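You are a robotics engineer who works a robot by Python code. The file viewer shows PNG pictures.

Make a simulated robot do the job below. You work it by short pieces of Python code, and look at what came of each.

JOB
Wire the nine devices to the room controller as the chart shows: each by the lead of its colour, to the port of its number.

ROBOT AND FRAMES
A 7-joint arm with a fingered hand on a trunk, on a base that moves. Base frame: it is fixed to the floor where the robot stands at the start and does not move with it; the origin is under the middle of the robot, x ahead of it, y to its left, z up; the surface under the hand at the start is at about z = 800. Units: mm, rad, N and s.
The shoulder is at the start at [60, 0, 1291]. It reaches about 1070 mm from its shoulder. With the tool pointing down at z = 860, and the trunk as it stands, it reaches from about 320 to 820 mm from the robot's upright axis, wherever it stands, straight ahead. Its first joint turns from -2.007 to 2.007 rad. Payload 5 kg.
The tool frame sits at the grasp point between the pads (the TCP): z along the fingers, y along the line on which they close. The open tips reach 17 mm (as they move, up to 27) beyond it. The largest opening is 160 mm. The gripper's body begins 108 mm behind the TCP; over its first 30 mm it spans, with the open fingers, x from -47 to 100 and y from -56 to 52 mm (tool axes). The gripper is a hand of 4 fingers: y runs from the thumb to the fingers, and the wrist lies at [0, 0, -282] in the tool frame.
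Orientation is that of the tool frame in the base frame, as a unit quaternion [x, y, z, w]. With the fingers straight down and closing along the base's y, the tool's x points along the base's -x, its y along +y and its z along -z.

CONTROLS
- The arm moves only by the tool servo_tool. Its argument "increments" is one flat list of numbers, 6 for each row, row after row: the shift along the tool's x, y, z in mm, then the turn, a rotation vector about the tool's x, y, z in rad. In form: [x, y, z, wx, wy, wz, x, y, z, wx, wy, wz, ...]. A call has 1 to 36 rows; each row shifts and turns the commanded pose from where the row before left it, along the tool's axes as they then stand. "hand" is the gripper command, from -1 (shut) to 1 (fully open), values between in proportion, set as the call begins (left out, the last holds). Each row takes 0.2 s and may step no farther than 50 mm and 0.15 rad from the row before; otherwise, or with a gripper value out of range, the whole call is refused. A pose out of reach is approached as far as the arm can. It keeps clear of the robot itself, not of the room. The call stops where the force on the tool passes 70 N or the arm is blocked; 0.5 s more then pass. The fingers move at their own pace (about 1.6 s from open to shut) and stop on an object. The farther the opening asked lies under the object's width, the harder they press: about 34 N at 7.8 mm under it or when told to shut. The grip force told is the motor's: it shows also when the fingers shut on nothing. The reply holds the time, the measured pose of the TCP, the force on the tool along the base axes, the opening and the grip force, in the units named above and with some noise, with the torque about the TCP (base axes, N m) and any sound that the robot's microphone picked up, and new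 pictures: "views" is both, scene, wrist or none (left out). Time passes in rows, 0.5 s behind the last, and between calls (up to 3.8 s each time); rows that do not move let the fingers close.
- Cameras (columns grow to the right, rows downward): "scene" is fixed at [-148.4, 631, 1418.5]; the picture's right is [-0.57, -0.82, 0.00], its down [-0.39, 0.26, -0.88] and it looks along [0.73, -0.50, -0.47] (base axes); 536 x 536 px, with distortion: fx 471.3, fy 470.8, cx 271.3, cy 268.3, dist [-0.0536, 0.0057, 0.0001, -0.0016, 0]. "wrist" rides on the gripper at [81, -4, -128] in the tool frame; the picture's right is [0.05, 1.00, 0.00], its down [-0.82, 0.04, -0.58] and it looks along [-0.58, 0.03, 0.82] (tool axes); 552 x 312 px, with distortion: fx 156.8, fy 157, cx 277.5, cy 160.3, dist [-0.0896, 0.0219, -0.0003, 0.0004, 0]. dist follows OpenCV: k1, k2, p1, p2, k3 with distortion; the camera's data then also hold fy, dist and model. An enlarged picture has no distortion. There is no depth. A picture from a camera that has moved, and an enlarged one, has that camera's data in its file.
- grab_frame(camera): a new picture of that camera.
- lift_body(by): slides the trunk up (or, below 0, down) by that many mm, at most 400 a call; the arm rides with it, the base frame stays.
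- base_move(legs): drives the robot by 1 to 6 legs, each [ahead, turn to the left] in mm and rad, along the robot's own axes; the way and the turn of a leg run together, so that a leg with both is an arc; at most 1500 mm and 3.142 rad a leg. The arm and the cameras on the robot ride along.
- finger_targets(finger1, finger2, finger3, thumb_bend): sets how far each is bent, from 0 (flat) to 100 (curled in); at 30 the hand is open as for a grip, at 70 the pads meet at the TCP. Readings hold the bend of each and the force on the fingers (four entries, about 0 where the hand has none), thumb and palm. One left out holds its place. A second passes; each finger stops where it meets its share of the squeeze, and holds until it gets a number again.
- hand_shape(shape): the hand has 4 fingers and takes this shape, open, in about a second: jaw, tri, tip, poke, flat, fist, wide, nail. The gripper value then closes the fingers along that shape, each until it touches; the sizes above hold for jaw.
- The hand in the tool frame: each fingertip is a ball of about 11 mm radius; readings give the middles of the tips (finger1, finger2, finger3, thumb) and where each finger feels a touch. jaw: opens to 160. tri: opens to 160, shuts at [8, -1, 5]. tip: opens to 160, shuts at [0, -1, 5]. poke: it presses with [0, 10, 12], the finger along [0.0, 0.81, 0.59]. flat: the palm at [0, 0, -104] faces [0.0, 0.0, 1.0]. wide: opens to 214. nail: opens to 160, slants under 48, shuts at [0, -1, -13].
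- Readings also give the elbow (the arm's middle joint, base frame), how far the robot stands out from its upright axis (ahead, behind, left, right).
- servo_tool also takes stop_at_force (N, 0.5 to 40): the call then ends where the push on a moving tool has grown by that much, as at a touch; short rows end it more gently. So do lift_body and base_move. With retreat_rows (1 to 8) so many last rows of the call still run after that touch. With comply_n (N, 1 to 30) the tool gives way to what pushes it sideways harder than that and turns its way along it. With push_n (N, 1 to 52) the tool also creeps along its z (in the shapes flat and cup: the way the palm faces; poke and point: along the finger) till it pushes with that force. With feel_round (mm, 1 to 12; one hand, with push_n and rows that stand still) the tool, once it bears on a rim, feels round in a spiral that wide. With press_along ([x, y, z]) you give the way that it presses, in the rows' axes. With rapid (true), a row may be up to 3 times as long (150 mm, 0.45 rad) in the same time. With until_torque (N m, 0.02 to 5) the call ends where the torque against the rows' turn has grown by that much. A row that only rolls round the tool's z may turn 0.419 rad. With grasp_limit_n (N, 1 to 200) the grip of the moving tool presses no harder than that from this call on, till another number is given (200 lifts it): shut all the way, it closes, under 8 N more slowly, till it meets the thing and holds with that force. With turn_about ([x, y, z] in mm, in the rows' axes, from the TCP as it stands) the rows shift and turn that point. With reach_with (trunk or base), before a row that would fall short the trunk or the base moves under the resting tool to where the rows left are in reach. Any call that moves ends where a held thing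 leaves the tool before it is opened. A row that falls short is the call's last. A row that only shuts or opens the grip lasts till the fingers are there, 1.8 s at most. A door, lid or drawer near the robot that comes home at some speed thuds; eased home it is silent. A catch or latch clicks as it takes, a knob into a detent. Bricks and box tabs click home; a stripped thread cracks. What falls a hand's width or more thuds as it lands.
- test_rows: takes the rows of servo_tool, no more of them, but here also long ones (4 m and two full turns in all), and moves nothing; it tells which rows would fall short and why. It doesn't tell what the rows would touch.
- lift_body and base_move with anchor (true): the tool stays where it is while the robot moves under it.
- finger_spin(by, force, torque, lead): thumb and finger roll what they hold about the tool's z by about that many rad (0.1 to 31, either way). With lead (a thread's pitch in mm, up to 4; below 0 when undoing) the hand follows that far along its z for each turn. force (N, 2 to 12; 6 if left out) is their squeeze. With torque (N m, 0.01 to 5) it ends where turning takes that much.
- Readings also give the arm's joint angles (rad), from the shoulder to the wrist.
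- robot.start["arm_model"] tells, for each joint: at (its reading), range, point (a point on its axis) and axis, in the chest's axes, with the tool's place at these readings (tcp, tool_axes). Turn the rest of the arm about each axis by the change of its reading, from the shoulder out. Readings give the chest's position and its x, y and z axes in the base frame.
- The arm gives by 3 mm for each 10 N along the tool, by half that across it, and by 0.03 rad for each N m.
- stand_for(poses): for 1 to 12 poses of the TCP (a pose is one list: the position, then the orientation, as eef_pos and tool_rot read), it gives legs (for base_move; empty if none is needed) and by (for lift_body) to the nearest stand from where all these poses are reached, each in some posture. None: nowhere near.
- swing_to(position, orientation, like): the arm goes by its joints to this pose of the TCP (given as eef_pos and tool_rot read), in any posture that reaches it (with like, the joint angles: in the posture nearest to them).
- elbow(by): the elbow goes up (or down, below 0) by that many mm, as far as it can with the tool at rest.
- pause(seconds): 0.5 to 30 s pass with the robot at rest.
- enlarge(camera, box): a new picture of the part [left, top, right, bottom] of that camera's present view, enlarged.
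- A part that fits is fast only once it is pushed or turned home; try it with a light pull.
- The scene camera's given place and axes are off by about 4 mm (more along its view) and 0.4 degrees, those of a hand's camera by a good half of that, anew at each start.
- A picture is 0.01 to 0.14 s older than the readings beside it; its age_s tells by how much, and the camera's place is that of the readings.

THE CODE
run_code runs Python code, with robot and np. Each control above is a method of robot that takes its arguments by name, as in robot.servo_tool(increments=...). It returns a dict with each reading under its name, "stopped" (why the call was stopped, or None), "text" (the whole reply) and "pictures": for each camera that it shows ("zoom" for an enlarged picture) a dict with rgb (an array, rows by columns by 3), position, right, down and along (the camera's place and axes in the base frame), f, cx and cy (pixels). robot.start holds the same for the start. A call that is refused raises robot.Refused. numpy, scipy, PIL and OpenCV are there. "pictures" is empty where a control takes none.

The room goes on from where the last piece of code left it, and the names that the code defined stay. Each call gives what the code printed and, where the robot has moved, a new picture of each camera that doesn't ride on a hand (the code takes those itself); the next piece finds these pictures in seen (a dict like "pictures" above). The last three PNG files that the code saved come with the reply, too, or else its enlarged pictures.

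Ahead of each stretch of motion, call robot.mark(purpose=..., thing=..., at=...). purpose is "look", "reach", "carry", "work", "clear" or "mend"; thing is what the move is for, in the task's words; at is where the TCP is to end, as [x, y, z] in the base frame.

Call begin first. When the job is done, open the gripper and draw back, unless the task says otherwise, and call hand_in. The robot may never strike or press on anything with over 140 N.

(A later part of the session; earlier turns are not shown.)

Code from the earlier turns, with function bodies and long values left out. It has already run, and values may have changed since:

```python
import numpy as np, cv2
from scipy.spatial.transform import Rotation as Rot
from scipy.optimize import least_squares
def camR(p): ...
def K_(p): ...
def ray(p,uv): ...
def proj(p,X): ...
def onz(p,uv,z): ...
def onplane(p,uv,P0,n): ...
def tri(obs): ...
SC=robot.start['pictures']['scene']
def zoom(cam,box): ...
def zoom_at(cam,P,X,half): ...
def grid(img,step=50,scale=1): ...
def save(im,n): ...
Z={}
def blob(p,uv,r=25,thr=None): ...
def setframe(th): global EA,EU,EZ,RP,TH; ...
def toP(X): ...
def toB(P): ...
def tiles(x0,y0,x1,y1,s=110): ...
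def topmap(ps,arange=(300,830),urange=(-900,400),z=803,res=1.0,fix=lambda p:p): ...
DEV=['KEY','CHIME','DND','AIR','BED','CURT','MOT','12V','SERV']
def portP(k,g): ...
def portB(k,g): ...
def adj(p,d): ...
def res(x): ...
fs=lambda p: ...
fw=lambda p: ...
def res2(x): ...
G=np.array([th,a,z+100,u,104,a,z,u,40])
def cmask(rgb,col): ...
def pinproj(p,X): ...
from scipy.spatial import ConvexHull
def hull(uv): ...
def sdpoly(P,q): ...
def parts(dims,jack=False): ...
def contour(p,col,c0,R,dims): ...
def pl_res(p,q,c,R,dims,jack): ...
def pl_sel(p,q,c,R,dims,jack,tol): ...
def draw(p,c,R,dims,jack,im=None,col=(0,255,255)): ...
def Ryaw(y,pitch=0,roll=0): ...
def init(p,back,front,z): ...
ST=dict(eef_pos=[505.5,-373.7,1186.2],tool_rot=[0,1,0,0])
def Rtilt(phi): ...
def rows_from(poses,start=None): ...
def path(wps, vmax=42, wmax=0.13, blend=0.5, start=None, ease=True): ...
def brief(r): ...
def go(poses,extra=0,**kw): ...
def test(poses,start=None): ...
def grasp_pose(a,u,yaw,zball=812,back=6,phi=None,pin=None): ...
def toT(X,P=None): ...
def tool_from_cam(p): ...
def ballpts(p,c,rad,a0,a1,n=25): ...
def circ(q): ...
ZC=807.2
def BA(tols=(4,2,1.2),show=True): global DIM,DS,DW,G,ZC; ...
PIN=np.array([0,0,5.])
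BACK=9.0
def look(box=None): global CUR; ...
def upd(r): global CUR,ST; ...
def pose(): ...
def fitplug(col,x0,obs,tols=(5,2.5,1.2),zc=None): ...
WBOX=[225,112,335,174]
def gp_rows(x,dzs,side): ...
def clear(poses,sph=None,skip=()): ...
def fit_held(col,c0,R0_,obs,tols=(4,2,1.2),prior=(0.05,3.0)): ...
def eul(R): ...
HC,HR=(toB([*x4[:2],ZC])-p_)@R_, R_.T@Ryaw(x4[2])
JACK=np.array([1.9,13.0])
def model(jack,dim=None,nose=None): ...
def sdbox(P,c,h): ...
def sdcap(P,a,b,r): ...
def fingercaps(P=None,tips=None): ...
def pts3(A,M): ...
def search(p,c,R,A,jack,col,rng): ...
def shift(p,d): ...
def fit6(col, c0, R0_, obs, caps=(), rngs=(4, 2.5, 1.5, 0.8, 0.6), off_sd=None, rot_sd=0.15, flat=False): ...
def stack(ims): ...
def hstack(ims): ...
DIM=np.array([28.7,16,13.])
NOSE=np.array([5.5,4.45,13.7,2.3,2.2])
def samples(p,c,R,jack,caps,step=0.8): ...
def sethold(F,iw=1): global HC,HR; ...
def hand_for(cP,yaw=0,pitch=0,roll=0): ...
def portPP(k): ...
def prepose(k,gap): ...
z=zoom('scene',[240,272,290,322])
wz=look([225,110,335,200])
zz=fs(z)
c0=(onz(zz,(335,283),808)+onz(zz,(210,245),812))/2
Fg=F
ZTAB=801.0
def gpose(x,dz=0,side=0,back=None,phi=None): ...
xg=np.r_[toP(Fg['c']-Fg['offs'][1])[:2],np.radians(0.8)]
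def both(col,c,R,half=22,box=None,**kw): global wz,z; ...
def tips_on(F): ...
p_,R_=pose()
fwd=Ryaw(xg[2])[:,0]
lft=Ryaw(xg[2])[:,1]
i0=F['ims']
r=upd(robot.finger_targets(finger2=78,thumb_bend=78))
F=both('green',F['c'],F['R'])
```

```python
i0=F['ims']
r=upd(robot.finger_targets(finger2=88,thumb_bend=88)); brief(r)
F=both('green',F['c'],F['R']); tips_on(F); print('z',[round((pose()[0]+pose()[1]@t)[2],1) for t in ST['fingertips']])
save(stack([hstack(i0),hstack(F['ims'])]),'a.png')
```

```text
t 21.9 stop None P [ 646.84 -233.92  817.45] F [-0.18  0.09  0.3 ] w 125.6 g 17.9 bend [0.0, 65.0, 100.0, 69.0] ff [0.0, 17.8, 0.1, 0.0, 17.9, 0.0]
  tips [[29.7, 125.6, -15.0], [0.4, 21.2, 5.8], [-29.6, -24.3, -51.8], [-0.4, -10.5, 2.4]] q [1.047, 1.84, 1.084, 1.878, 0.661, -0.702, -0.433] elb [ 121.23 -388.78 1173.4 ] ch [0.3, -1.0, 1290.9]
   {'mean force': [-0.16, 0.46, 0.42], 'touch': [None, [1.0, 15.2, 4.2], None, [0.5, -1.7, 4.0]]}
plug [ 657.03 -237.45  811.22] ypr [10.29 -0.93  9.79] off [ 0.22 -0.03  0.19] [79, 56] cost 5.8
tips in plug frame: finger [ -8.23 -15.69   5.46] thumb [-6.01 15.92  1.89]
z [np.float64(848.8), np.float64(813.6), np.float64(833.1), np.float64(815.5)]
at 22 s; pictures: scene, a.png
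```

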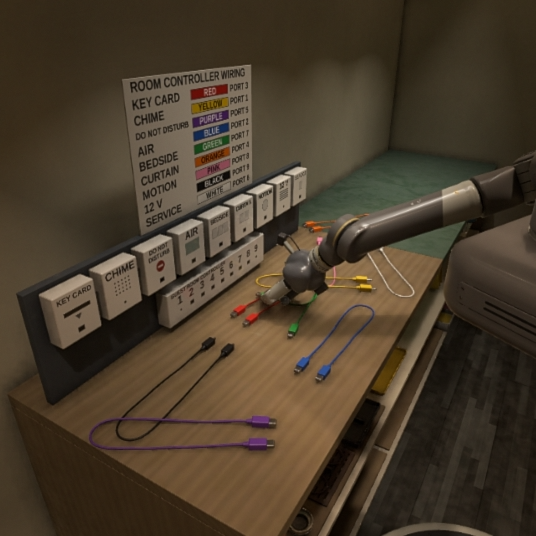

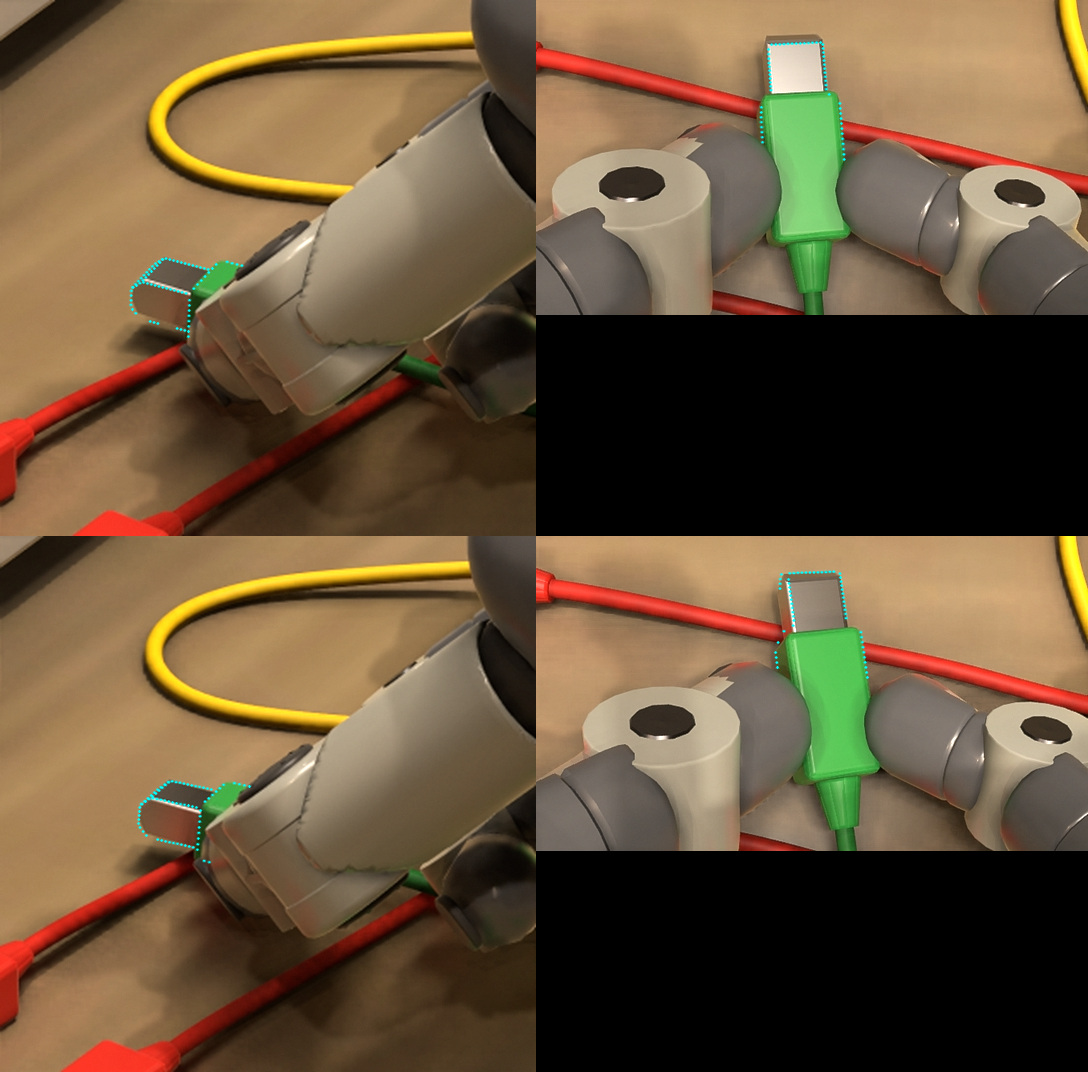

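```python
sethold(F); p_,R_=pose(); cP=toP(p_+R_@HC)
pre=prepose('p7',9)
robot.mark(purpose='carry',thing='green lead, first plug, to port 7',at=[float(x) for x in prepose('p7',-13)[0]])
Pc=path([(p_+EZ*25,R_),hand_for(portPP('p7')-[55,0,0]),pre],vmax=16,wmax=0.07)
clear(Pc)
r=go(Pc)
p_,R_=pose()
PBOX=[215,80,345,170]
F=both('green',p_+R_@HC,R_@HR,box=PBOX); tips_on(F); print('from port',toP(F['c'])-portPP('p7'))
```

```text
{'panel': (26.7, 'thtip', 8), 'table': (7.1, 'thtip', 0)}
t 24.0 stop None P [ 717.29 -272.42  851.74] F [ 0.46 -0.66  0.4 ] w 125.6 g 18.0 bend [0.0, 65.0, 100.0, 69.0] ff [0.0, 17.8, 0.0, 0.1, 17.9, 0.0]
  tips [[29.7, 125.6, -15.0], [0.3, 22.1, 5.0], [-29.6, -24.3, -51.8], [-0.4, -10.5, 2.4]] q [0.838, 1.806, 1.178, 1.754, 0.682, -1.018, -0.187] elb [ 193.5  -370.98 1185.3 ] ch [0.3, -1.0, 1290.1]
   {'touch': [None, [-0.1, 15.4, 4.4], None, [-0.7, -1.4, 4.2]], "joints allow a turn about the tool's z of": [0.0, -6.283]}
plug [ 727.41 -279.01  845.64] ypr [ -0.32   1.02 -12.5 ] off [2.13 0.79 1.08] [26, 55] cost 5.6
tips in plug frame: finger [ -7.99 -16.6    4.15] thumb [-5.08 15.86  6.94]
from port [-35.54  -1.36  -0.01]
at 24 s; pictures: scene, a.png
```

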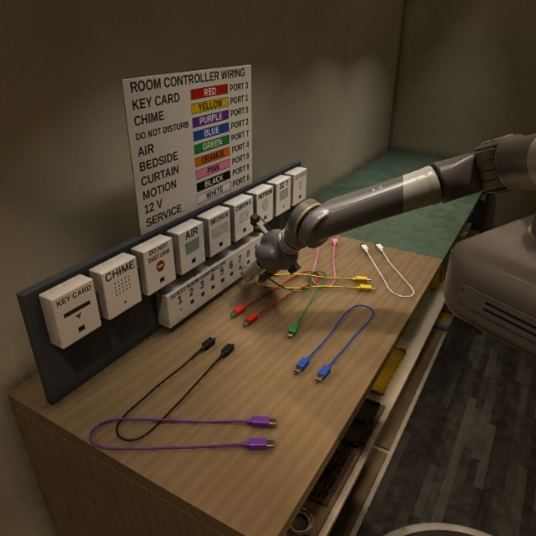

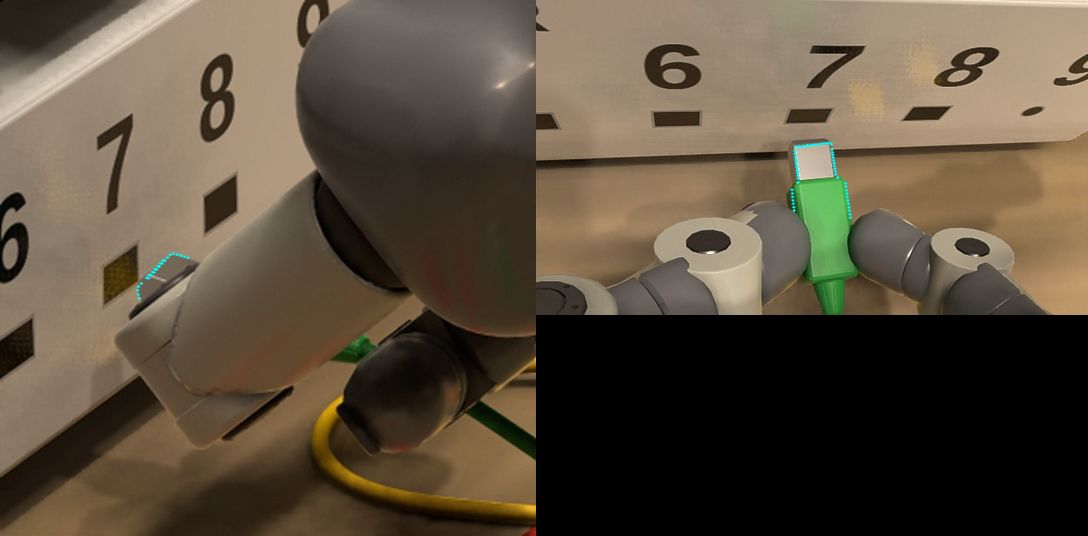

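```python
p_,R_=pose(); wf=look()
cN=F['c']+F['R'][:,0]*8
u,v=proj(wf,cN-F['offs'][1]); w6=look([u-46,v-26,u+46,v+26]); print(w6['f'])
z6=zoom_at('scene',SC,portB('p7',G)-EA*12,12)
save(cv2.resize(grid(w6['rgb']),None,fx=2,fy=2,interpolation=cv2.INTER_CUBIC),'a.png'); save(grid(z6['rgb']),'b.png')
print(eul(R_@HR), toP(p_+R_@HC)-portPP('p7'))
```

```text
925.8
[-0.05  0.15 -0.26] [-36.61  -1.07   0.51]
at 24 s; pictures: a.png, b.png
```

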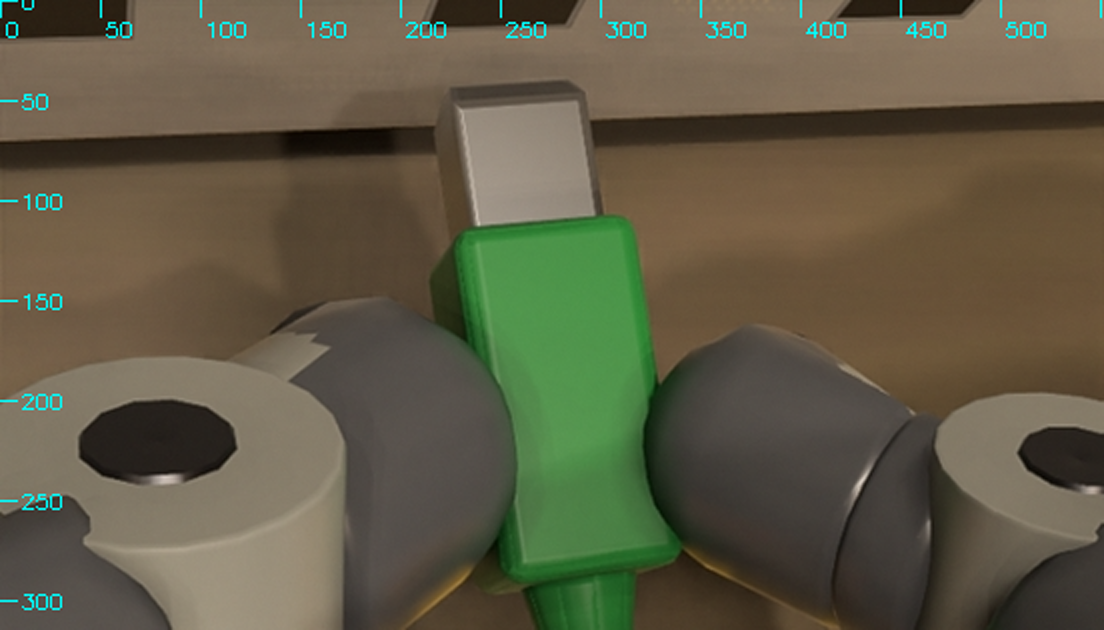

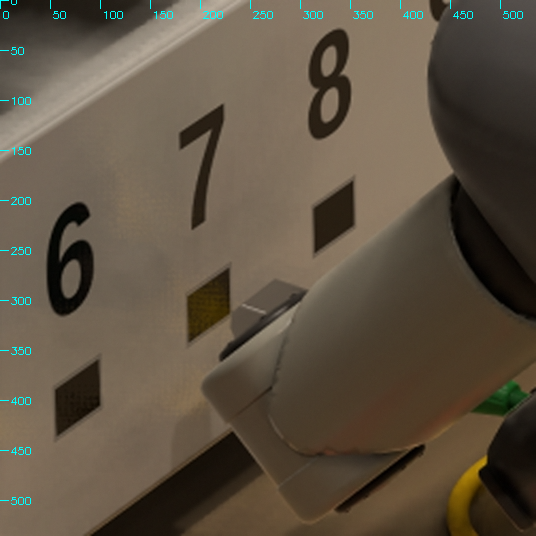

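```python
def fingercaps(P=None,tips=None):
    p,R=P or pose(); tips=np.array(tips or ST['fingertips']); f,t=tips[1],tips[3]
    fd=f+[0,17,-18]; td=t+[0,-17,-18]; tp_=np.array([0,-58,-54.]); fp=np.array([0,53,-51.])
    C=[(f,f+[0,.1,0],11.8),(f,fd,10.8),(fd,fp,11),(fd-[7,0,0],fd+[7,0,0],13),(t,t+[0,.1,0],13.8),(t,td,12.8),(td,tp_,13),(td-[9,0,0],td+[9,0,0],15.5),(tp_-[10,0,0],tp_+[10,0,0],19),(tp_,np.array([0,-35,-105.]),17),(fp,np.array([0,38,-105.]),15),
       (np.array([0,-20,-135.]),np.array([0,15,-135.]),48),(np.array([-30,-24,-52.]),np.array([-30,-5,-36.]),13),(np.array([-30,33,-48.]),np.array([-30,-5,-36.]),14)]
    return [(p+R@a,p+R@b,r) for a,b,r in C]
def samples(p,c,R,jack,caps,step=0.8):
    M=model(jack); o=(p['position']-c)@R; L=DIM[0]; out=[]; sc=np.linalg.norm(o)/p['f']
    for k,V in enumerate(M):
        uv=pinproj(p,c+V@R.T); idx=ConvexHull(uv).vertices; E=[(a,b,1) for a,b in zip(idx,np.roll(idx,-1))]
        if k==2 and not jack:
            top=[(1,5),(3,7),(5,7)]; ts_={frozenset(e) for e in top}
            def far(a,b):
                m=(uv[a]+uv[b])/2; return min(sdpoly(uv[[i,j]],m[None]).__abs__()[0] for i,j in top)*sc>2.4
            E=[e for e in E if frozenset(e[:2]) not in ts_ and far(*e[:2])]+[(a,b,0) for a,b in top]
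        for a,b,sil in E:
            l=np.linalg.norm(V[a]-V[b]); l2=np.linalg.norm(uv[a]-uv[b])*sc
            if l2<(0.6 if (k==2 and jack) else 1.8): continue
            if k==1 and l<8: continue
            if k==2 and max(V[a,0],V[b,0])<L/2+.1: continue
            n=max(int(l2/step),1)
            for t in (np.arange(n)+.5)/n: out.append((k,a,b,t,sil))
    A=np.array(out); k=A[:,0].astype(int)
    Xl=pts3(A,M)[0]
    d=o-Xl; d/=np.linalg.norm(d,axis=1,keepdims=True)
    ts=np.r_[np.arange(-30,30,1.),np.arange(30,170,4.)]; P=Xl[:,None]+d[:,None]*ts[None,:,None]; fr=ts>1
    nb=(np.array([L/2+6.8,0,0]),np.array([6.8,2,2]) if jack else np.array([6.8,NOSE[0],NOSE[1]]))
    s0=sdbox(P,0,DIM/2-1.5)-1.5; s1=sdcap(P,np.array([-L/2+1,0,0]),np.array([-L/2-9,0,0]),3.8); s2=sdbox(P,*nb)
    ok=np.ones(len(A),bool)
    ok&=~((k==0)&((s1.min(1)<0.8)|(s2[:,ts>-1].min(1)<0.6)))
    ok&=~((k==1)&(s0.min(1)<0.8)); ok&=~((k==2)&(s0[:,fr].min(1)<0.5))
    Pw=c+P[:,ts>-1]@R.T
    for a,b,r in caps: ok&=sdcap(Pw,a,b,r).min(1)>0
    return A[ok]
PORTS=DEV+['p%d'%i for i in range(1,10)]
JK={'CHIME','12V','p1','p9'}
def hole(p,k,off=np.zeros(3)):
    # centroid of the dark hole near its expected place
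    pp=shift(p,off); c=portB(k,G); hw,hh=(2.3,2.3) if k in JK else (6,5)
    cor=pinproj(pp,np.array([c+EU*a*hw+EZ*b*hh for a,b in((1,1),(1,-1),(-1,-1),(-1,1))])); uv=cor.mean(0)
    area=cv2.contourArea(cor.astype(np.float32))*(0.785 if k in JK else 1); sc=np.linalg.norm(c-pp['position'])/p['f']; r=int(np.abs(cor-uv).max()+4.5/sc)
    H,Wd=p['rgb'].shape[:2]; u,v=int(uv[0]),int(uv[1])
    if not(0<u<Wd and 0<v<H): return None
    g=p['rgb'].astype(float).mean(2); x0,y0=max(u-r,0),max(v-r,0); s=g[y0:v+r+1,x0:u+r+1]
    bg=np.percentile(s,70); dk=np.percentile(s,100*area*0.3/s.size); t=(bg+dk)/2
    if dk>0.7*bg: return None
    n,l,st,ce=cv2.connectedComponentsWithStats((s<t).astype(np.uint8)); best=None
    for i in range(1,n):
        x,y,w_,h_,a=st[i]
        if x==0 or y==0 or x+w_>=s.shape[1] or y+h_>=s.shape[0] or not 0.6<a/area<1.6: continue
        m2=cv2.dilate((l==i).astype(np.uint8),np.ones((3,3),np.uint8))>0; w=np.clip((bg-s)/(bg-dk)*2-0.5,0,1)*m2
        yy,xx=np.mgrid[:s.shape[0],:s.shape[1]]; q=np.array([(w*xx).sum()/w.sum()+x0,(w*yy).sum()/w.sum()+y0]); d=np.linalg.norm(q-uv)*sc
        if d<4.5 and(best is None or d<best[0]): best=(d,q,w.sum()/area)
    return None if best is None else best[1:]
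def portoff(pics,keys=PORTS,verbose=True):
    O=[(p,k,h) for p in pics for k in keys if np.linalg.norm(portB(k,G)-p['position'])<300 for h in [hole(p,k)] if h is not None]
    if not O: print('no holes'); return np.zeros(3),0
    def f(o): return np.concatenate([(pinproj(shift(p,o),portB(k,G)[None])[0]-h[0])*np.linalg.norm(portB(k,G)-p['position'])/p['f']/0.12 for p,k,h in O]+[o/2])
    s=least_squares(f,np.zeros(3),loss='soft_l1')
    if verbose: print('holes',[(k,round(h[1],2)) for p,k,h in O],'off',toP(s.x),'res',s.fun[:-3]*0.12)
    return s.x,len(O)
def wzoom(X,half):
    u,v=proj(wf,X); return zoom('wrist',[u-half,v-half*.565,u+half,v+half*.565])
wide=wzoom(portB('p7',G),75); o,n=portoff([fw(wide)])
w6=wzoom(p_+R_@HC+EA*4,50)
for roll in(0,):
    F=fit6('green',p_+R_@HC+o,R_@HR,[fs(z6),shift(fw(w6),o)],fingercaps((p_+o,R_)),off_sd=[0.01,0.3],rngs=(2,1.5,1,0.7,0.5))
    print(toP(F['c'])-portPP('p7'),eul(F['R']),toP(F['offs'][1]),F['n'],F['cost'])
save(hstack(F['ims']),'a.png')
F1=fit6('green',p_+R_@HC+o,R_@HR,[shift(fw(w6),o)],fingercaps((p_+o,R_)),rngs=(2,1.5,1,0.7,0.5)); print('wrist only',toP(F1['c'])-portPP('p7'),eul(F1['R']))
print([ (k,hole(fs(Z['C']),k)) for k in('p2','p3','p1')])
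```

```text
holes [('p6', np.float64(0.97)), ('p7', np.float64(0.98)), ('p8', np.float64(1.0))] off [1.12 1.94 0.09] res [-0.01 -0.07  0.02  0.   -0.01  0.06]
Traceback (most recent call last):
  File "code32", line 68, in <module>
    F=fit6('green',p_+R_@HC+o,R_@HR,[fs(z6),shift(fw(w6),o)],fingercaps((p_+o,R_)),off_sd=[0.01,0.3],rngs=(2,1.5,1,0.7,0.5))
  File "code23", line 76, in fit6
    pp=shift(p,o); A,q,n,sc=search(pp,c,R,samples(pp,c,R,jack,caps),jack,col,rng); D.append((pts3(A,M)[0].reshape(-1,3) if len(A) else np.zeros((0,3)),q,n,sc))
                            ~~~~~~^^^^^^^^^^^^^^^^^^^^^^^^^^^^^^^^^^^^^^^^^^^^^^^
  File "code23", line 58, in search
    X,Va,Vb=pts3(A,model(jack)); uv=pinproj(p,c+X@R.T); e=pinproj(p,c+Vb@R.T)-pinproj(p,c+Va@R.T); e/=np.linalg.norm(e,axis=1,keepdims=True); n=np.c_[e[:,1],-e[:,0]]
                                                ~^~~~
ValueError: matmul: Input operand 1 has a mismatch in its core dimension 0, with gufunc signature (n?,k),(k,m?)->(n?,m?) (size 3 is different from 0)
at 24 s; pictures: 136_zoom.png, 137_zoom.png
```

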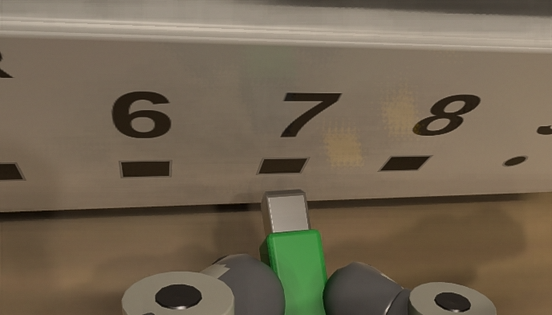

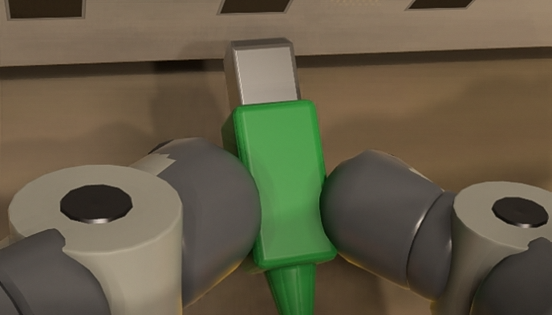

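```python
_search=search
def search(p,c,R,A,jack,col,rng):
    if len(A)==0: return A,np.zeros((0,2)),np.zeros((0,2)),1.
    return _search(p,c,R,A,jack,col,rng)
_fc=fingercaps
def fingercaps(P=None,tips=None):
    C=_fc(P,tips); a,b,r=C[8]; m=(a+b)/2; C[8]=(m+(a-m)*0.4,m+(b-m)*0.4,16.5); a,b,r=C[9]; C[9]=(a,b,15); return C
F=fit6('green',p_+R_@HC+o,R_@HR,[fs(z6),shift(fw(w6),o)],fingercaps((p_+o,R_)),off_sd=[0.01,0.3],rngs=(2,1.5,1,0.7,0.5))
print(toP(F['c'])-portPP('p7'),eul(F['R']),toP(F['offs'][1]),F['n'],F['cost'])
save(hstack(F['ims']),'a.png')
F1=fit6('green',p_+R_@HC+o,R_@HR,[shift(fw(w6),o)],fingercaps((p_+o,R_)),rngs=(2,1.5,1,0.7,0.5)); print('wrist only',toP(F1['c'])-portPP('p7'),eul(F1['R']))
for FF in(F,F1): print('tip',toP(FF['c']+FF['R'][:,0]*28)-portPP('p7'))
```

```text
[-37.11   1.54   2.01] [ 2.47 -9.16 -1.61] [-0.08 -0.03 -0.04] [7, 77] 2.452726887087275
wrist only [-38.66   3.09   6.24] [ 3.96 -5.53  9.47]
tip [-9.49  2.73  6.46]
tip [-10.86   5.02   8.93]
at 24 s; pictures: a.png
```

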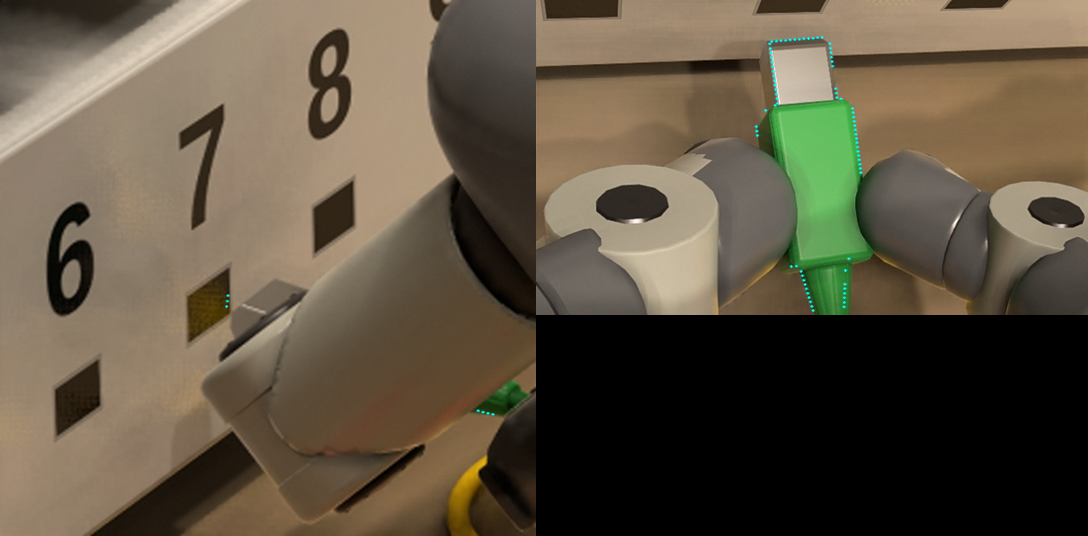

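```python
from scipy.optimize import minimize
from scipy.ndimage import map_coordinates
def edges(p,c,R,jack,caps,step=0.7):
    # visible model edges: points (plug frame), tangents, kind (0 body outline,1 boot,2 nose outline,3 nose crease)
    M=model(jack); o=(p['position']-c)@R; L=DIM[0]; sc=np.linalg.norm(o)/p['f']; X=[];T_=[];K=[]
    for k,V in enumerate(M):
        uv=pinproj(p,c+V@R.T); idx=ConvexHull(uv).vertices; E=[(a,b,k) for a,b in zip(idx,np.roll(idx,-1))]
        if k==2 and not jack:
            have={frozenset(e[:2]) for e in E}; s=2 if o[1]>0 else 0
            E+=[(a,b,3) for a,b in[(1,5),(3,7),(5,7),(5+s,9+s)] if frozenset((a,b)) not in have]
        for a,b,kk in E:
            l=np.linalg.norm(V[a]-V[b]); l2=np.linalg.norm(uv[a]-uv[b])*sc
            if l2<0.5 or (k==1 and l<8) or (k==2 and max(V[a,0],V[b,0])<L/2+.1): continue
            n=max(int(l2/step),1)
            for t in (np.arange(n)+.5)/n: X.append(V[a]*(1-t)+V[b]*t); T_.append((V[b]-V[a])/l); K.append(kk)
    X,T_,K=np.array(X),np.array(T_),np.array(K)
    d=o-X; d/=np.linalg.norm(d,axis=1,keepdims=True)
    ts=np.r_[np.arange(-24,30,1.),np.arange(30,170,4.)]; P=X[:,None]+d[:,None]*ts[None,:,None]
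    nb=(np.array([L/2+6.8,0,0]),np.array([6.8,2,2]) if jack else np.array([6.8,NOSE[0],NOSE[1]]))
    s0=sdbox(P,0,DIM/2-1.5)-1.5; s1=sdcap(P,np.array([-L/2+1,0,0]),np.array([-L/2-9,0,0]),3.8); s2=sdbox(P,*nb)
    ok=~((K==0)&((s1.min(1)<0.8)|(s2[:,ts>-1].min(1)<0.4)))&~((K==1)&(s0.min(1)<0.8))&~((K>=2)&(s0[:,ts>1].min(1)<0.5))
    Pw=c+P[:,ts>-1]@R.T
    for a,b,r in caps: ok&=sdcap(Pw,a,b,r).min(1)>0
    uv=pinproj(p,c+X@R.T); H,Wd=p['rgb'].shape[:2]; ok&=(uv[:,0]>4)&(uv[:,1]>4)&(uv[:,0]<Wd-5)&(uv[:,1]<H-5)
    return X[ok],T_[ok],K[ok]
def softmask(rgb,col):
    f=rgb.astype(np.float32)+4; r,g,b=f[...,0],f[...,1],f[...,2]; s=(r+g+b)/3
    v={'green':(g-r)/s*1.6+0.4,'blue':(b-r)/s*1.0+0.4,'purple':(b-g)/s*1.4+0.4,'red':(r-g)/s*0.9-0.35,'orange':(r-b)/s*1.0-0.8,'yellow':(g-b)/s*1.3-0.45,'pink':((r+b)/2-g)/s*4.0-0.05}.get(col)
    if col=='black': v=(np.log(95)-np.log(s))/0.9
    if col=='white': v=(np.log(s)-np.log(85))/0.7
    return np.clip(v,0,1)
def grads(p,col,sig):
    g=np.log(p['rgb'].astype(np.float32)+25); g=cv2.GaussianBlur(g,(0,0),sig); m=cv2.GaussianBlur(softmask(p['rgb'],col),(0,0),sig); a=np.dstack([g,m])
    k=sig*2.5/8; return np.dstack([cv2.Sobel(a,cv2.CV_32F,1,0)*k,cv2.Sobel(a,cv2.CV_32F,0,1)*k])
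def bil(im,uv):
    H,Wd=im.shape[:2]; x=np.clip(uv[:,0],0,Wd-1.001);y=np.clip(uv[:,1],0,H-1.001); i=x.astype(int);j=y.astype(int);a=(x-i)[:,None];b=(y-j)[:,None]
    return im[j,i]*(1-a)*(1-b)+im[j,i+1]*a*(1-b)+im[j+1,i]*(1-a)*b+im[j+1,i+1]*a*b
def escore(pos,Rc,p,Gd,c,R,E):
    X,T_,K=E
    if not len(X): return np.zeros(0)
    q=(c+X@R.T-pos)@Rc.T; t=T_@R.T@Rc.T; xy=q[:,:2]/q[:,2:]; uv=xy*p['f']+[p['cx'],p['cy']]; e=t[:,:2]-xy*t[:,2:]; e/=np.linalg.norm(e,axis=1,keepdims=True)+1e-9
    g=bil(Gd,uv); d=g[:,:4]*e[:,1:]-g[:,4:]*e[:,:1]; mag=np.sqrt((d[:,:3]**2).mean(1))
    return np.where(K<2,np.tanh(-d[:,3]*1.3)*0.8+0.4*np.tanh(mag/0.45),np.tanh(mag/0.35))
def fitp(col,c0,R0_,obs,caps=(),off_sd=None,pos_sd=3.,rot_sd=(0.15,0.1,0.15),sigs=(1.0,0.5,0.25,0.17),starts=None,flat=False,wt=0.5):
    jack=col in('yellow','black'); off_sd=np.array(off_sd or [0.01]*len(obs)); free=[i for i in range(len(obs)) if off_sd[i]>0.05]; Rc=[camR(p) for p in obs]
    scs=[np.linalg.norm(c0-p['position'])/p['f'] for p in obs]; GG={s:[grads(p,col,max(s/sc,0.7)) for p,sc in zip(obs,scs)] for s in sigs}
    RS=np.array([8.,20,20])
    def un(v):
        offs=np.zeros((len(obs),3)); offs[free]=v[6:].reshape(-1,3); return c0+v[:3],R0_@Rot.from_rotvec(v[3:6]/RS).as_matrix(),offs
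    best=None
    for st in (starts or [np.zeros(6)]):
        v=np.r_[st[:3],np.array(st[3:])*RS,np.zeros(3*len(free))]
        for s in sigs:
            c,R,offs=un(v); E=[edges(shift(p,o),c,R,jack,caps) for p,o in zip(obs,offs)]
            def f(v):
                c,R,offs=un(v)
                J=-wt*sum(escore(p['position']+o,rc,p,g,c,R,e).sum() for p,o,rc,g,e in zip(obs,offs,Rc,GG[s],E))
                J+=0.5*((v[:3]/pos_sd)**2).sum()+0.5*((v[3:6]/RS/rot_sd)**2).sum()+0.5*((offs/off_sd[:,None])**2).sum()
                if flat: J+=0.5*((c[2]-ZC)/0.3)**2+0.5*((R[2,:2]/0.005)**2).sum()
                return J
            r=minimize(f,v,method='BFGS',options=dict(maxiter=40,eps=0.02,gtol=0.02)); v=r.x
        c,R,offs=un(v); sco=[escore(p['position']+o,rc,p,g,c,R,e) for p,o,rc,g,e in zip(obs,offs,Rc,GG[s],E)]
        if best is None or r.fun<best['cost']: best=dict(c=c,R=R,offs=offs,cost=r.fun,E=E,n=[len(e[0]) for e in E],q=[round(float(x.mean()),2) if len(x) else 0 for x in sco])
    best['ims']=[show(shift(p,o),best['c'],best['R'],e) for p,o,e in zip(obs,best['offs'],best['E'])]
    return best
def show(p,c,R,E,size=520,half=40):
    sc=np.linalg.norm(c-p['position'])/p['f']; uv0=pinproj(p,(c+R[:,0]*4)[None])[0]; k=size/(2*half/sc)
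    M=np.array([[k,0,size/2-k*uv0[0]],[0,k,size/2-k*uv0[1]]]); im=cv2.warpAffine(np.clip(p['rgb']*1.25,0,255).astype(np.uint8),M,(size,size),flags=cv2.INTER_CUBIC)
    if len(E[0]):
        for x in pinproj(p,c+E[0]@R.T)*k+M[:,2]: cv2.circle(im,tuple(np.round(x*16).astype(int).tolist()),14,(0,255,255),-1,cv2.LINE_AA,4)
    return im
import time; t0=time.time()
caps=fingercaps((p_+o,R_))
sts=[np.zeros(6)]+[np.r_[0,0,dz,0,dp,0] for dz in(-2,2) for dp in(-.07,.07)]
F=fitp('green',p_+R_@HC+o,R_@HR,[fs(z6),shift(fw(w6),o)],caps,off_sd=[0.01,0.3],starts=sts)
F1=fitp('green',p_+R_@HC+o,R_@HR,[shift(fw(w6),o)],caps,starts=sts)
for FF in(F,F1): print(toP(FF['c'])-portPP('p7'),eul(FF['R']),toP(FF['offs'][-1]),FF['n'],FF['q'],FF['cost'],'tip',toP(FF['c']+FF['R'][:,0]*28)-portPP('p7'))
save(hstack(F['ims']),'a.png'); print(time.time()-t0)
```

```text
[-36.05  -0.66  -2.  ] [  0.66  -0.77 -12.96] [-0.19  0.07 -0.13] [6, 154] [0.74, 0.52] -40.671161385968006 tip [-8.06 -0.33 -1.62]
[-36.56   0.59   0.2 ] [2.11 0.87 0.09] [0. 0. 0.] [155] [0.53] -40.59386045534199 tip [-8.58  1.61 -0.22]
13.757317781448364
at 24 s; pictures: a.png
```

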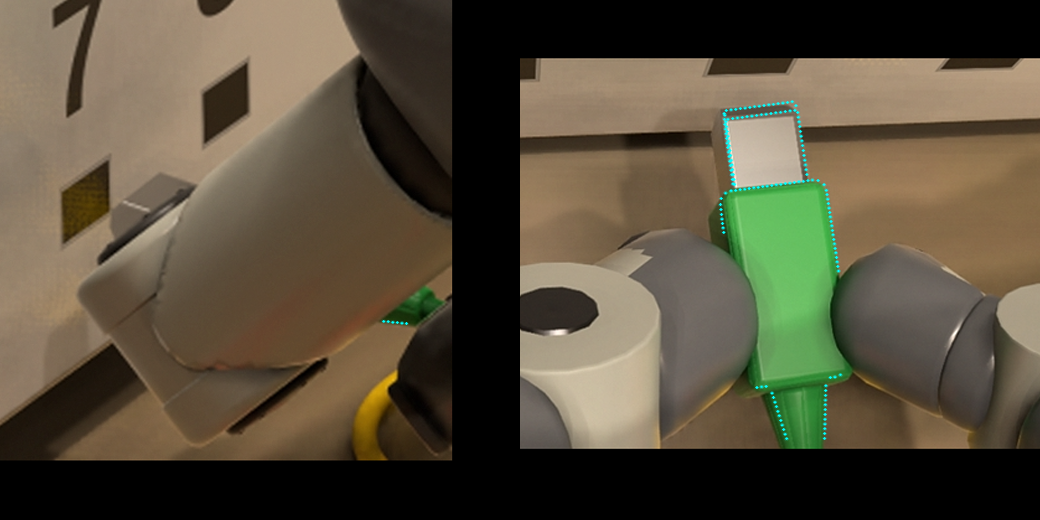

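```python
_edges=edges
def edges(p,c,R,jack,caps,step=0.7):
    o=(p['position']-c)@R; top=np.abs(o[1])/np.linalg.norm(o)<0.42 and o[2]>0.8*np.linalg.norm(o)
    X,T_,K=_edges(p,c,R,jack,caps,step)
    if top and not jack:
        keep=~((K>=2)&(X[:,2]<NOSE[1]-NOSE[4]-0.05)); X,T_,K=X[keep],T_[keep],K[keep]
    return X,T_,K
def escore(pos,Rc,p,Gd,c,R,E):
    X,T_,K=E
    if not len(X): return np.zeros(0)
    q=(c+X@R.T-pos)@Rc.T; t=T_@R.T@Rc.T; xy=q[:,:2]/q[:,2:]; uv=xy*p['f']+[p['cx'],p['cy']]; e=t[:,:2]-xy*t[:,2:]; e/=np.linalg.norm(e,axis=1,keepdims=True)+1e-9
    g=bil(Gd,uv); d=g[:,:4]*e[:,1:]-g[:,4:]*e[:,:1]; mag=np.sqrt((d[:,:3]**2).mean(1))
    return np.where(K<2,np.tanh(-d[:,3]*1.5)*1.5,np.tanh(mag/0.35))
F1=fitp('green',p_+R_@HC+o,R_@HR,[shift(fw(w6),o)],caps,starts=sts[:3])
for FF in(F1,): print(toP(FF['c'])-portPP('p7'),eul(FF['R']),toP(FF['offs'][-1]),FF['n'],FF['q'],FF['cost'],'tip',toP(FF['c']+FF['R'][:,0]*28)-portPP('p7'))
def wire(p,c,R,jack=False,size=520,half=22,fwd=18):
    V=model(jack)[2]; X=[]
    if jack: X=np.array([[x,0,0] for x in np.linspace(DIM[0]/2,DIM[0]/2+JACK[1],14)])
    else: X=np.concatenate([np.linspace(V[a],V[b],8) for a,b in[(1,5),(3,7),(5,7),(5,9),(7,11),(9,11),(10,11),(6,10),(2,6)]])
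    return show(p,c+R[:,0]*(fwd-4),R,(X-[fwd-4,0,0],),size,half)
print(pinproj(fs(z6),F1['c']+model(False)[2][[5,7,9,11]]@F1['R'].T))
save(hstack([wire(fs(z6),F1['c'],F1['R']),show(shift(fw(w6),o),F1['c'],F1['R'],F1['E'][0],half=30),cv2.resize(softmask(w6['rgb'],'green')[:,180:380,None].repeat(3,2)*255,None,fx=1.6,fy=1.6).astype(np.uint8)]),'a.png')
```

```text
[-36.99   0.92   1.38] [ 1.66  1.48 -0.78] [0. 0. 0.] [135] [0.67] -44.882942025114275 tip [-9.01  1.73  0.66]
[[271.47 283.4 ]
 [237.91 309.58]
 [260.8  291.94]
 [227.22 318.13]]
at 24 s; pictures: a.png
```

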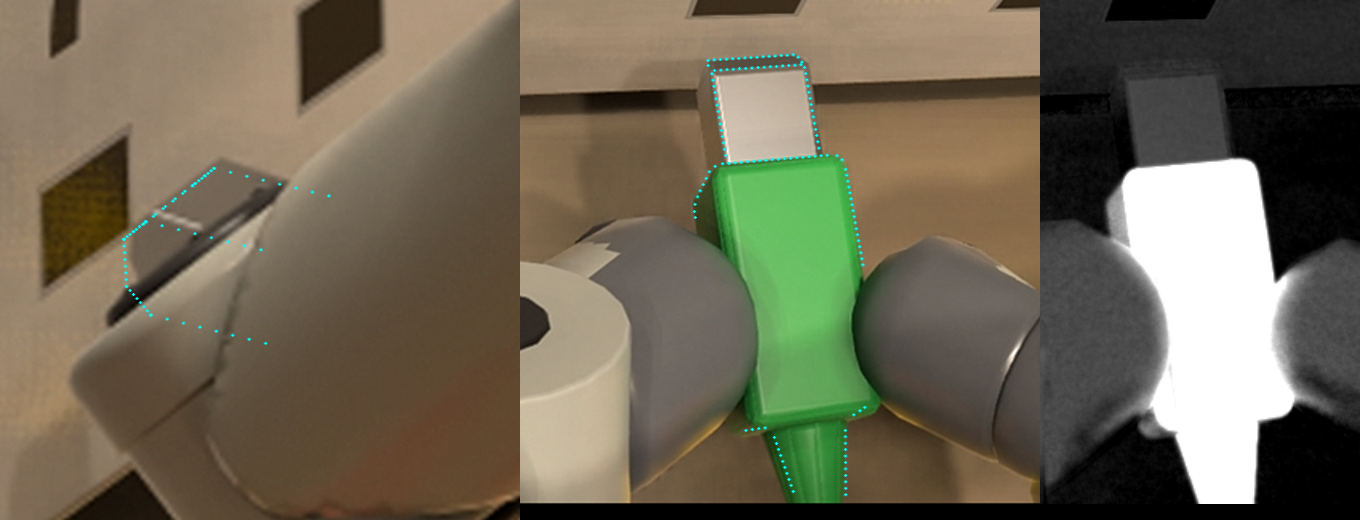

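```python
print('scene holes',[(k,(hole(fs(z6),k)[0]-pinproj(fs(z6),portB(k,G)[None])[0]) if hole(fs(z6),k) else None) for k in('p6','p7','p8')])
def fit_pts(F,pic,pts,wpic):
    # slide the plug along the hand camera's line of sight so that given nose corners match in the scene picture
    d=F['c']+F['R'][:,0]*26-wpic['position']; d/=np.linalg.norm(d); V=model(False)[2]
    def f(v): return np.r_[np.concatenate([pinproj(pic,(F['c']+d*v[0]+v[1:]+F['R']@(V[i] if isinstance(i,int) else np.array(i)))[None])[0]-uv for i,uv in pts])/1.5,v[1:]/0.35]
    s=least_squares(f,np.zeros(4)); print('slide',s.x); Fn=dict(F); Fn['c']=F['c']+d*s.x[0]+s.x[1:]; return Fn
F2=fit_pts(F1,fs(z6),[(5,(277,279)),(7,(243,304))],shift(fw(w6),o))
print('tip',toP(F2['c']+F2['R'][:,0]*28)-portPP('p7'))
HC=(F2['c']-o-p_)@R_; HR=R_.T@F2['R']; OFF=o
def aim(k,gap,du=0,dz=0):
    p,R=hand_for(portPP(k)+[-(gap+DIM[0]/2+NOSE[2]),du,dz]); return p-OFF,R
r=go(path([aim('p7',3)],vmax=5,wmax=0.03))
def check(col,k,multi=False):
    global p_,R_,wf,wide,w6,z6,OFF,F1,caps
    wf=look(); p_,R_=pose(); wide=wzoom(portB(k,G),75); OFF,n=portoff([fw(wide)])
    w6=wzoom(p_+R_@HC+EA*6,52); z6=zoom_at('scene',SC,portB(k,G)-EA*12,12); caps=fingercaps((p_+OFF,R_))
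    F1=fitp(col,p_+R_@HC+OFF,R_@HR,[shift(fw(w6),OFF)],caps,starts=sts[:3] if multi else None,pos_sd=1.0,rot_sd=(0.1,0.04,0.1))
    jack=col in('yellow','black')
    print('ypr',eul(F1['R']),F1['n'],F1['q'],'tip',toP(F1['c']+F1['R'][:,0]*(DIM[0]/2+NOSE[2]))-portPP(k),' predicted',toP(p_+OFF+R_@(HC+HR[:,0]*(DIM[0]/2+NOSE[2])))-portPP(k),eul(R_@HR))
    save(hstack([wire(fs(z6),F1['c'],F1['R'],jack),show(shift(fw(w6),OFF),F1['c']+F1['R'][:,0]*4,F1['R'],(F1['E'][0][0]-[4,0,0],),half=34)]),'a.png')
check('green','p7')
```

```text
scene holes [('p6', array([1.18, 1.13])), ('p7', array([0.96, 0.97])), ('p8', array([0.91, 1.11]))]
slide [-1.72 -0.31 -0.4  -0.13]
tip [-10.11   1.93   2.06]
t 25.3 stop None P [ 723.26 -273.11  848.47] F [-0.31 -0.19  0.2 ] w 124.8 g 19.3 bend [0.0, 64.0, 100.0, 69.0] ff [0.0, 18.9, 0.1, 0.0, 19.0, 0.0]
  tips [[29.7, 125.6, -15.0], [0.3, 21.7, 6.0], [-29.6, -24.3, -51.8], [0.1, -9.9, 1.5]] q [0.834, 1.836, 1.189, 1.731, 0.641, -1.012, -0.152] elb [ 197.14 -367.71 1177.2 ] ch [0.4, -0.9, 1290.1]
   {'touch': [None, [-0.2, 14.9, 4.1], None, [-0.1, -0.7, 3.4]], "joints allow a turn about the tool's z of": [0.0, -6.283]}
holes [('p6', np.float64(0.97)), ('p7', np.float64(1.17)), ('p8', np.float64(0.99))] off [ 1.89  1.47 -0.23] res [ 0.06  0.03 -0.41 -0.28  0.06  0.1 ]
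ypr [-2.11 -0.16 -0.35] [139] [0.68] tip [-2.67 -1.67 -0.63]  predicted [-3.38 -0.12 -0.7 ] [ 0.08 -0.11  0.36]
at 25 s; pictures: scene, a.png
```

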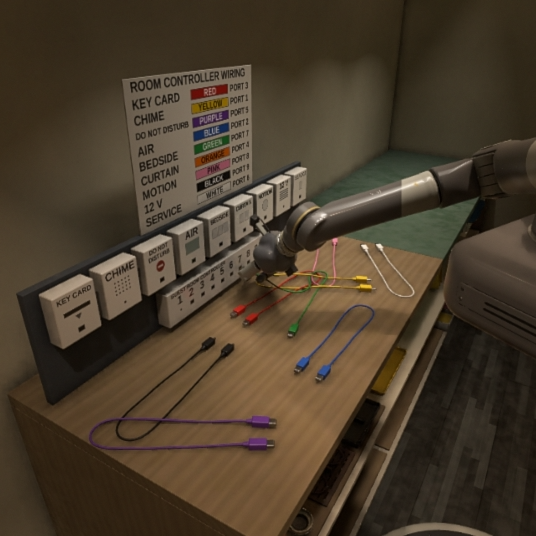

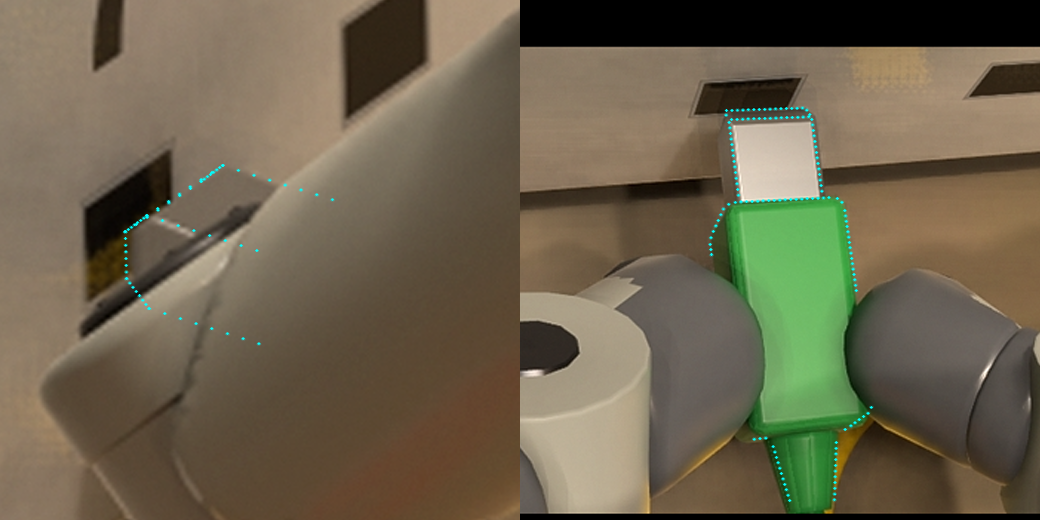

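```python
def usefit(F):
    global HC,HR
    HC=(F['c']-OFF-p_)@R_; HR=R_.T@F['R']
usefit(F1)
robot.mark(purpose='work',thing='green lead, plug into port 7',at=[float(x) for x in aim('p7',-13.7)[0]])
r=go([aim('p7',g,du=0.3) for g in(2.2,1.5,0,-1.5,-3,-5,-7,-9,-10.5,-12,-13.3,-14.5,-15.5)],stop_at_force=12); print(r['text'])
check('green','p7')
```

```text
t 28.2 stop None P [ 736.62 -271.38  850.49] F [-10.59   1.45   0.2 ] w 121.8 g 18.5 bend [0.0, 65.0, 100.0, 76.0] ff [0.1, 17.2, 0.0, 0.0, 19.4, 0.1]
  tips [[29.7, 125.6, -15.0], [0.6, 20.5, 5.2], [-29.6, -24.3, -51.8], [0.5, -7.0, -0.4]] q [0.801, 1.813, 1.185, 1.688, 0.658, -0.956, -0.187] elb [ 207.54 -366.98 1182.8 ] ch [-1.9, -1.1, 1290.7]
   {'touch': [None, [0.1, 17.0, 4.2], None, [-0.6, 0.9, 2.2]], "joints allow a turn about the tool's z of": [0.0, -6.283]}
time: 28.2
eef_pos: [783.4, 69.9, 850.2]
tool_rot: [0.903, 0.153, 0.402, 0.014]
contact_force: [-10.2, -3.2, 0.2]
moment: [-0.05, 0.04, -0.09]
gripper_width: 121.8
grip_force: 18.5
shape: fingers
bend: [0.0, 65.0, 100.0, 76.0]
finger forces: [0.1, 17.2, 0.0, 0.0, 19.4, 0.1]
fingertips: [[29.7, 125.6, -15.0], [0.6, 20.5, 5.2], [-29.6, -24.3, -51.8], [0.5, -7.0, -0.4]]
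touch: [-, [0.1, 17.0, 4.2], -, [-0.6, 0.9, 2.2]]
joint angles: [0.801, 1.813, 1.185, 1.688, 0.658, -0.956, -0.187]
elbow: [344.1, -243.6, 1182.8]
joints allow a turn about the tool's z of: [0.0, -6.283]
trunk travel left (down, up): [-900.0, 90.0]
robot x, y, heading: [-0.3, 3.0, 0.002]
stands out: [842.0, 302.0, 345.0, 345.0]
chest position: [-1.9, -1.1, 1290.7]
chest axes: [[1.0, -0.0002, 0.0007], [0.0002, 1.0, 0.0003], [-0.0007, -0.0003, 1.0]]
holes [('p6', np.float64(0.97)), ('p8', np.float64(0.93))] off [ 1.8   0.22 -0.41] res [ 0.   -0.06 -0.    0.05]
ypr [ 4.37  1.12 -0.86] [121] [0.47] tip [8.59 0.42 0.55]  predicted [10.81 -0.16  1.16] [-0.43 -0.07 -0.32]
at 28 s; pictures: scene, a.png
```

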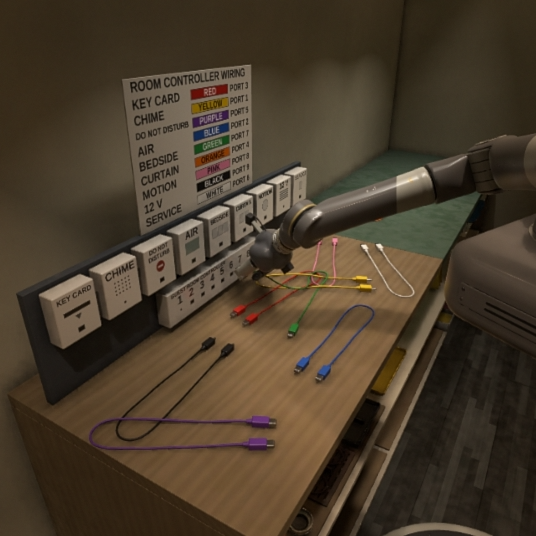

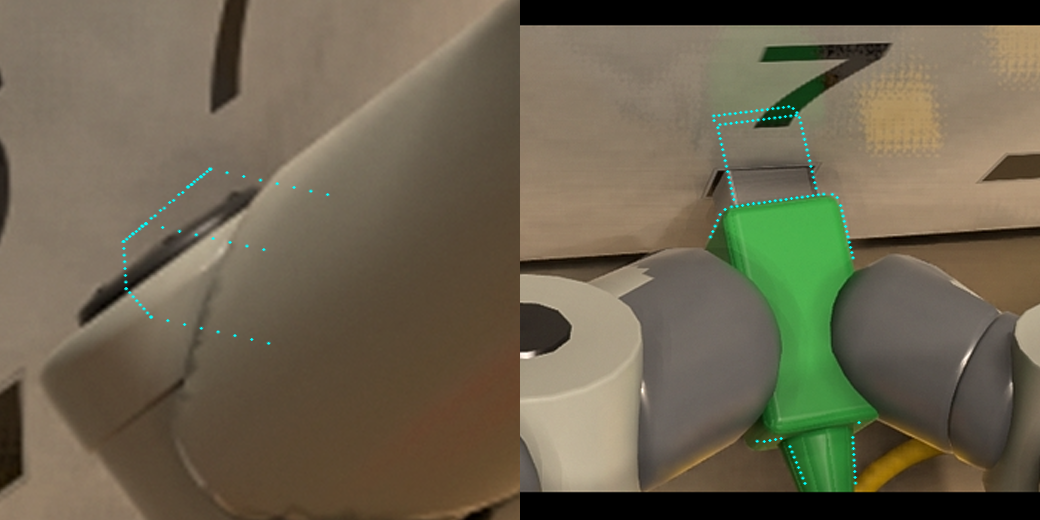

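```python
_edges2=edges
def edges(p,c,R,jack,caps,step=0.7):
    X,T_,K=_edges2(p,c,R,jack,caps,step)
    P=toP(c+X@R.T); keep=~((P[:,0]>G[5]-0.8)&(P[:,2]>815)&(P[:,1]>-665))
    return X[keep],T_[keep],K[keep]
check('green','p7')
F1['offs']=np.array([OFF,OFF]); tips_on(F1)
w7=wzoom(p_+R_@HC+EA*2,46); save(cv2.resize(w7['rgb'],None,fx=2,fy=2,interpolation=cv2.INTER_CUBIC),'b.png')
```

```text
holes [('p6', np.float64(0.97)), ('p8', np.float64(0.92))] off [ 1.81  0.22 -0.43] res [ 0.   -0.06 -0.    0.05]
ypr [ 4.39  1.22 -0.69] [69] [0.73] tip [8.56 0.46 0.56]  predicted [10.82 -0.17  1.13] [-0.43 -0.07 -0.32]
tips in plug frame: finger [ -5.48 -12.63   2.96] thumb [-2.79 15.31  2.98]
at 28 s; pictures: a.png, b.png
```

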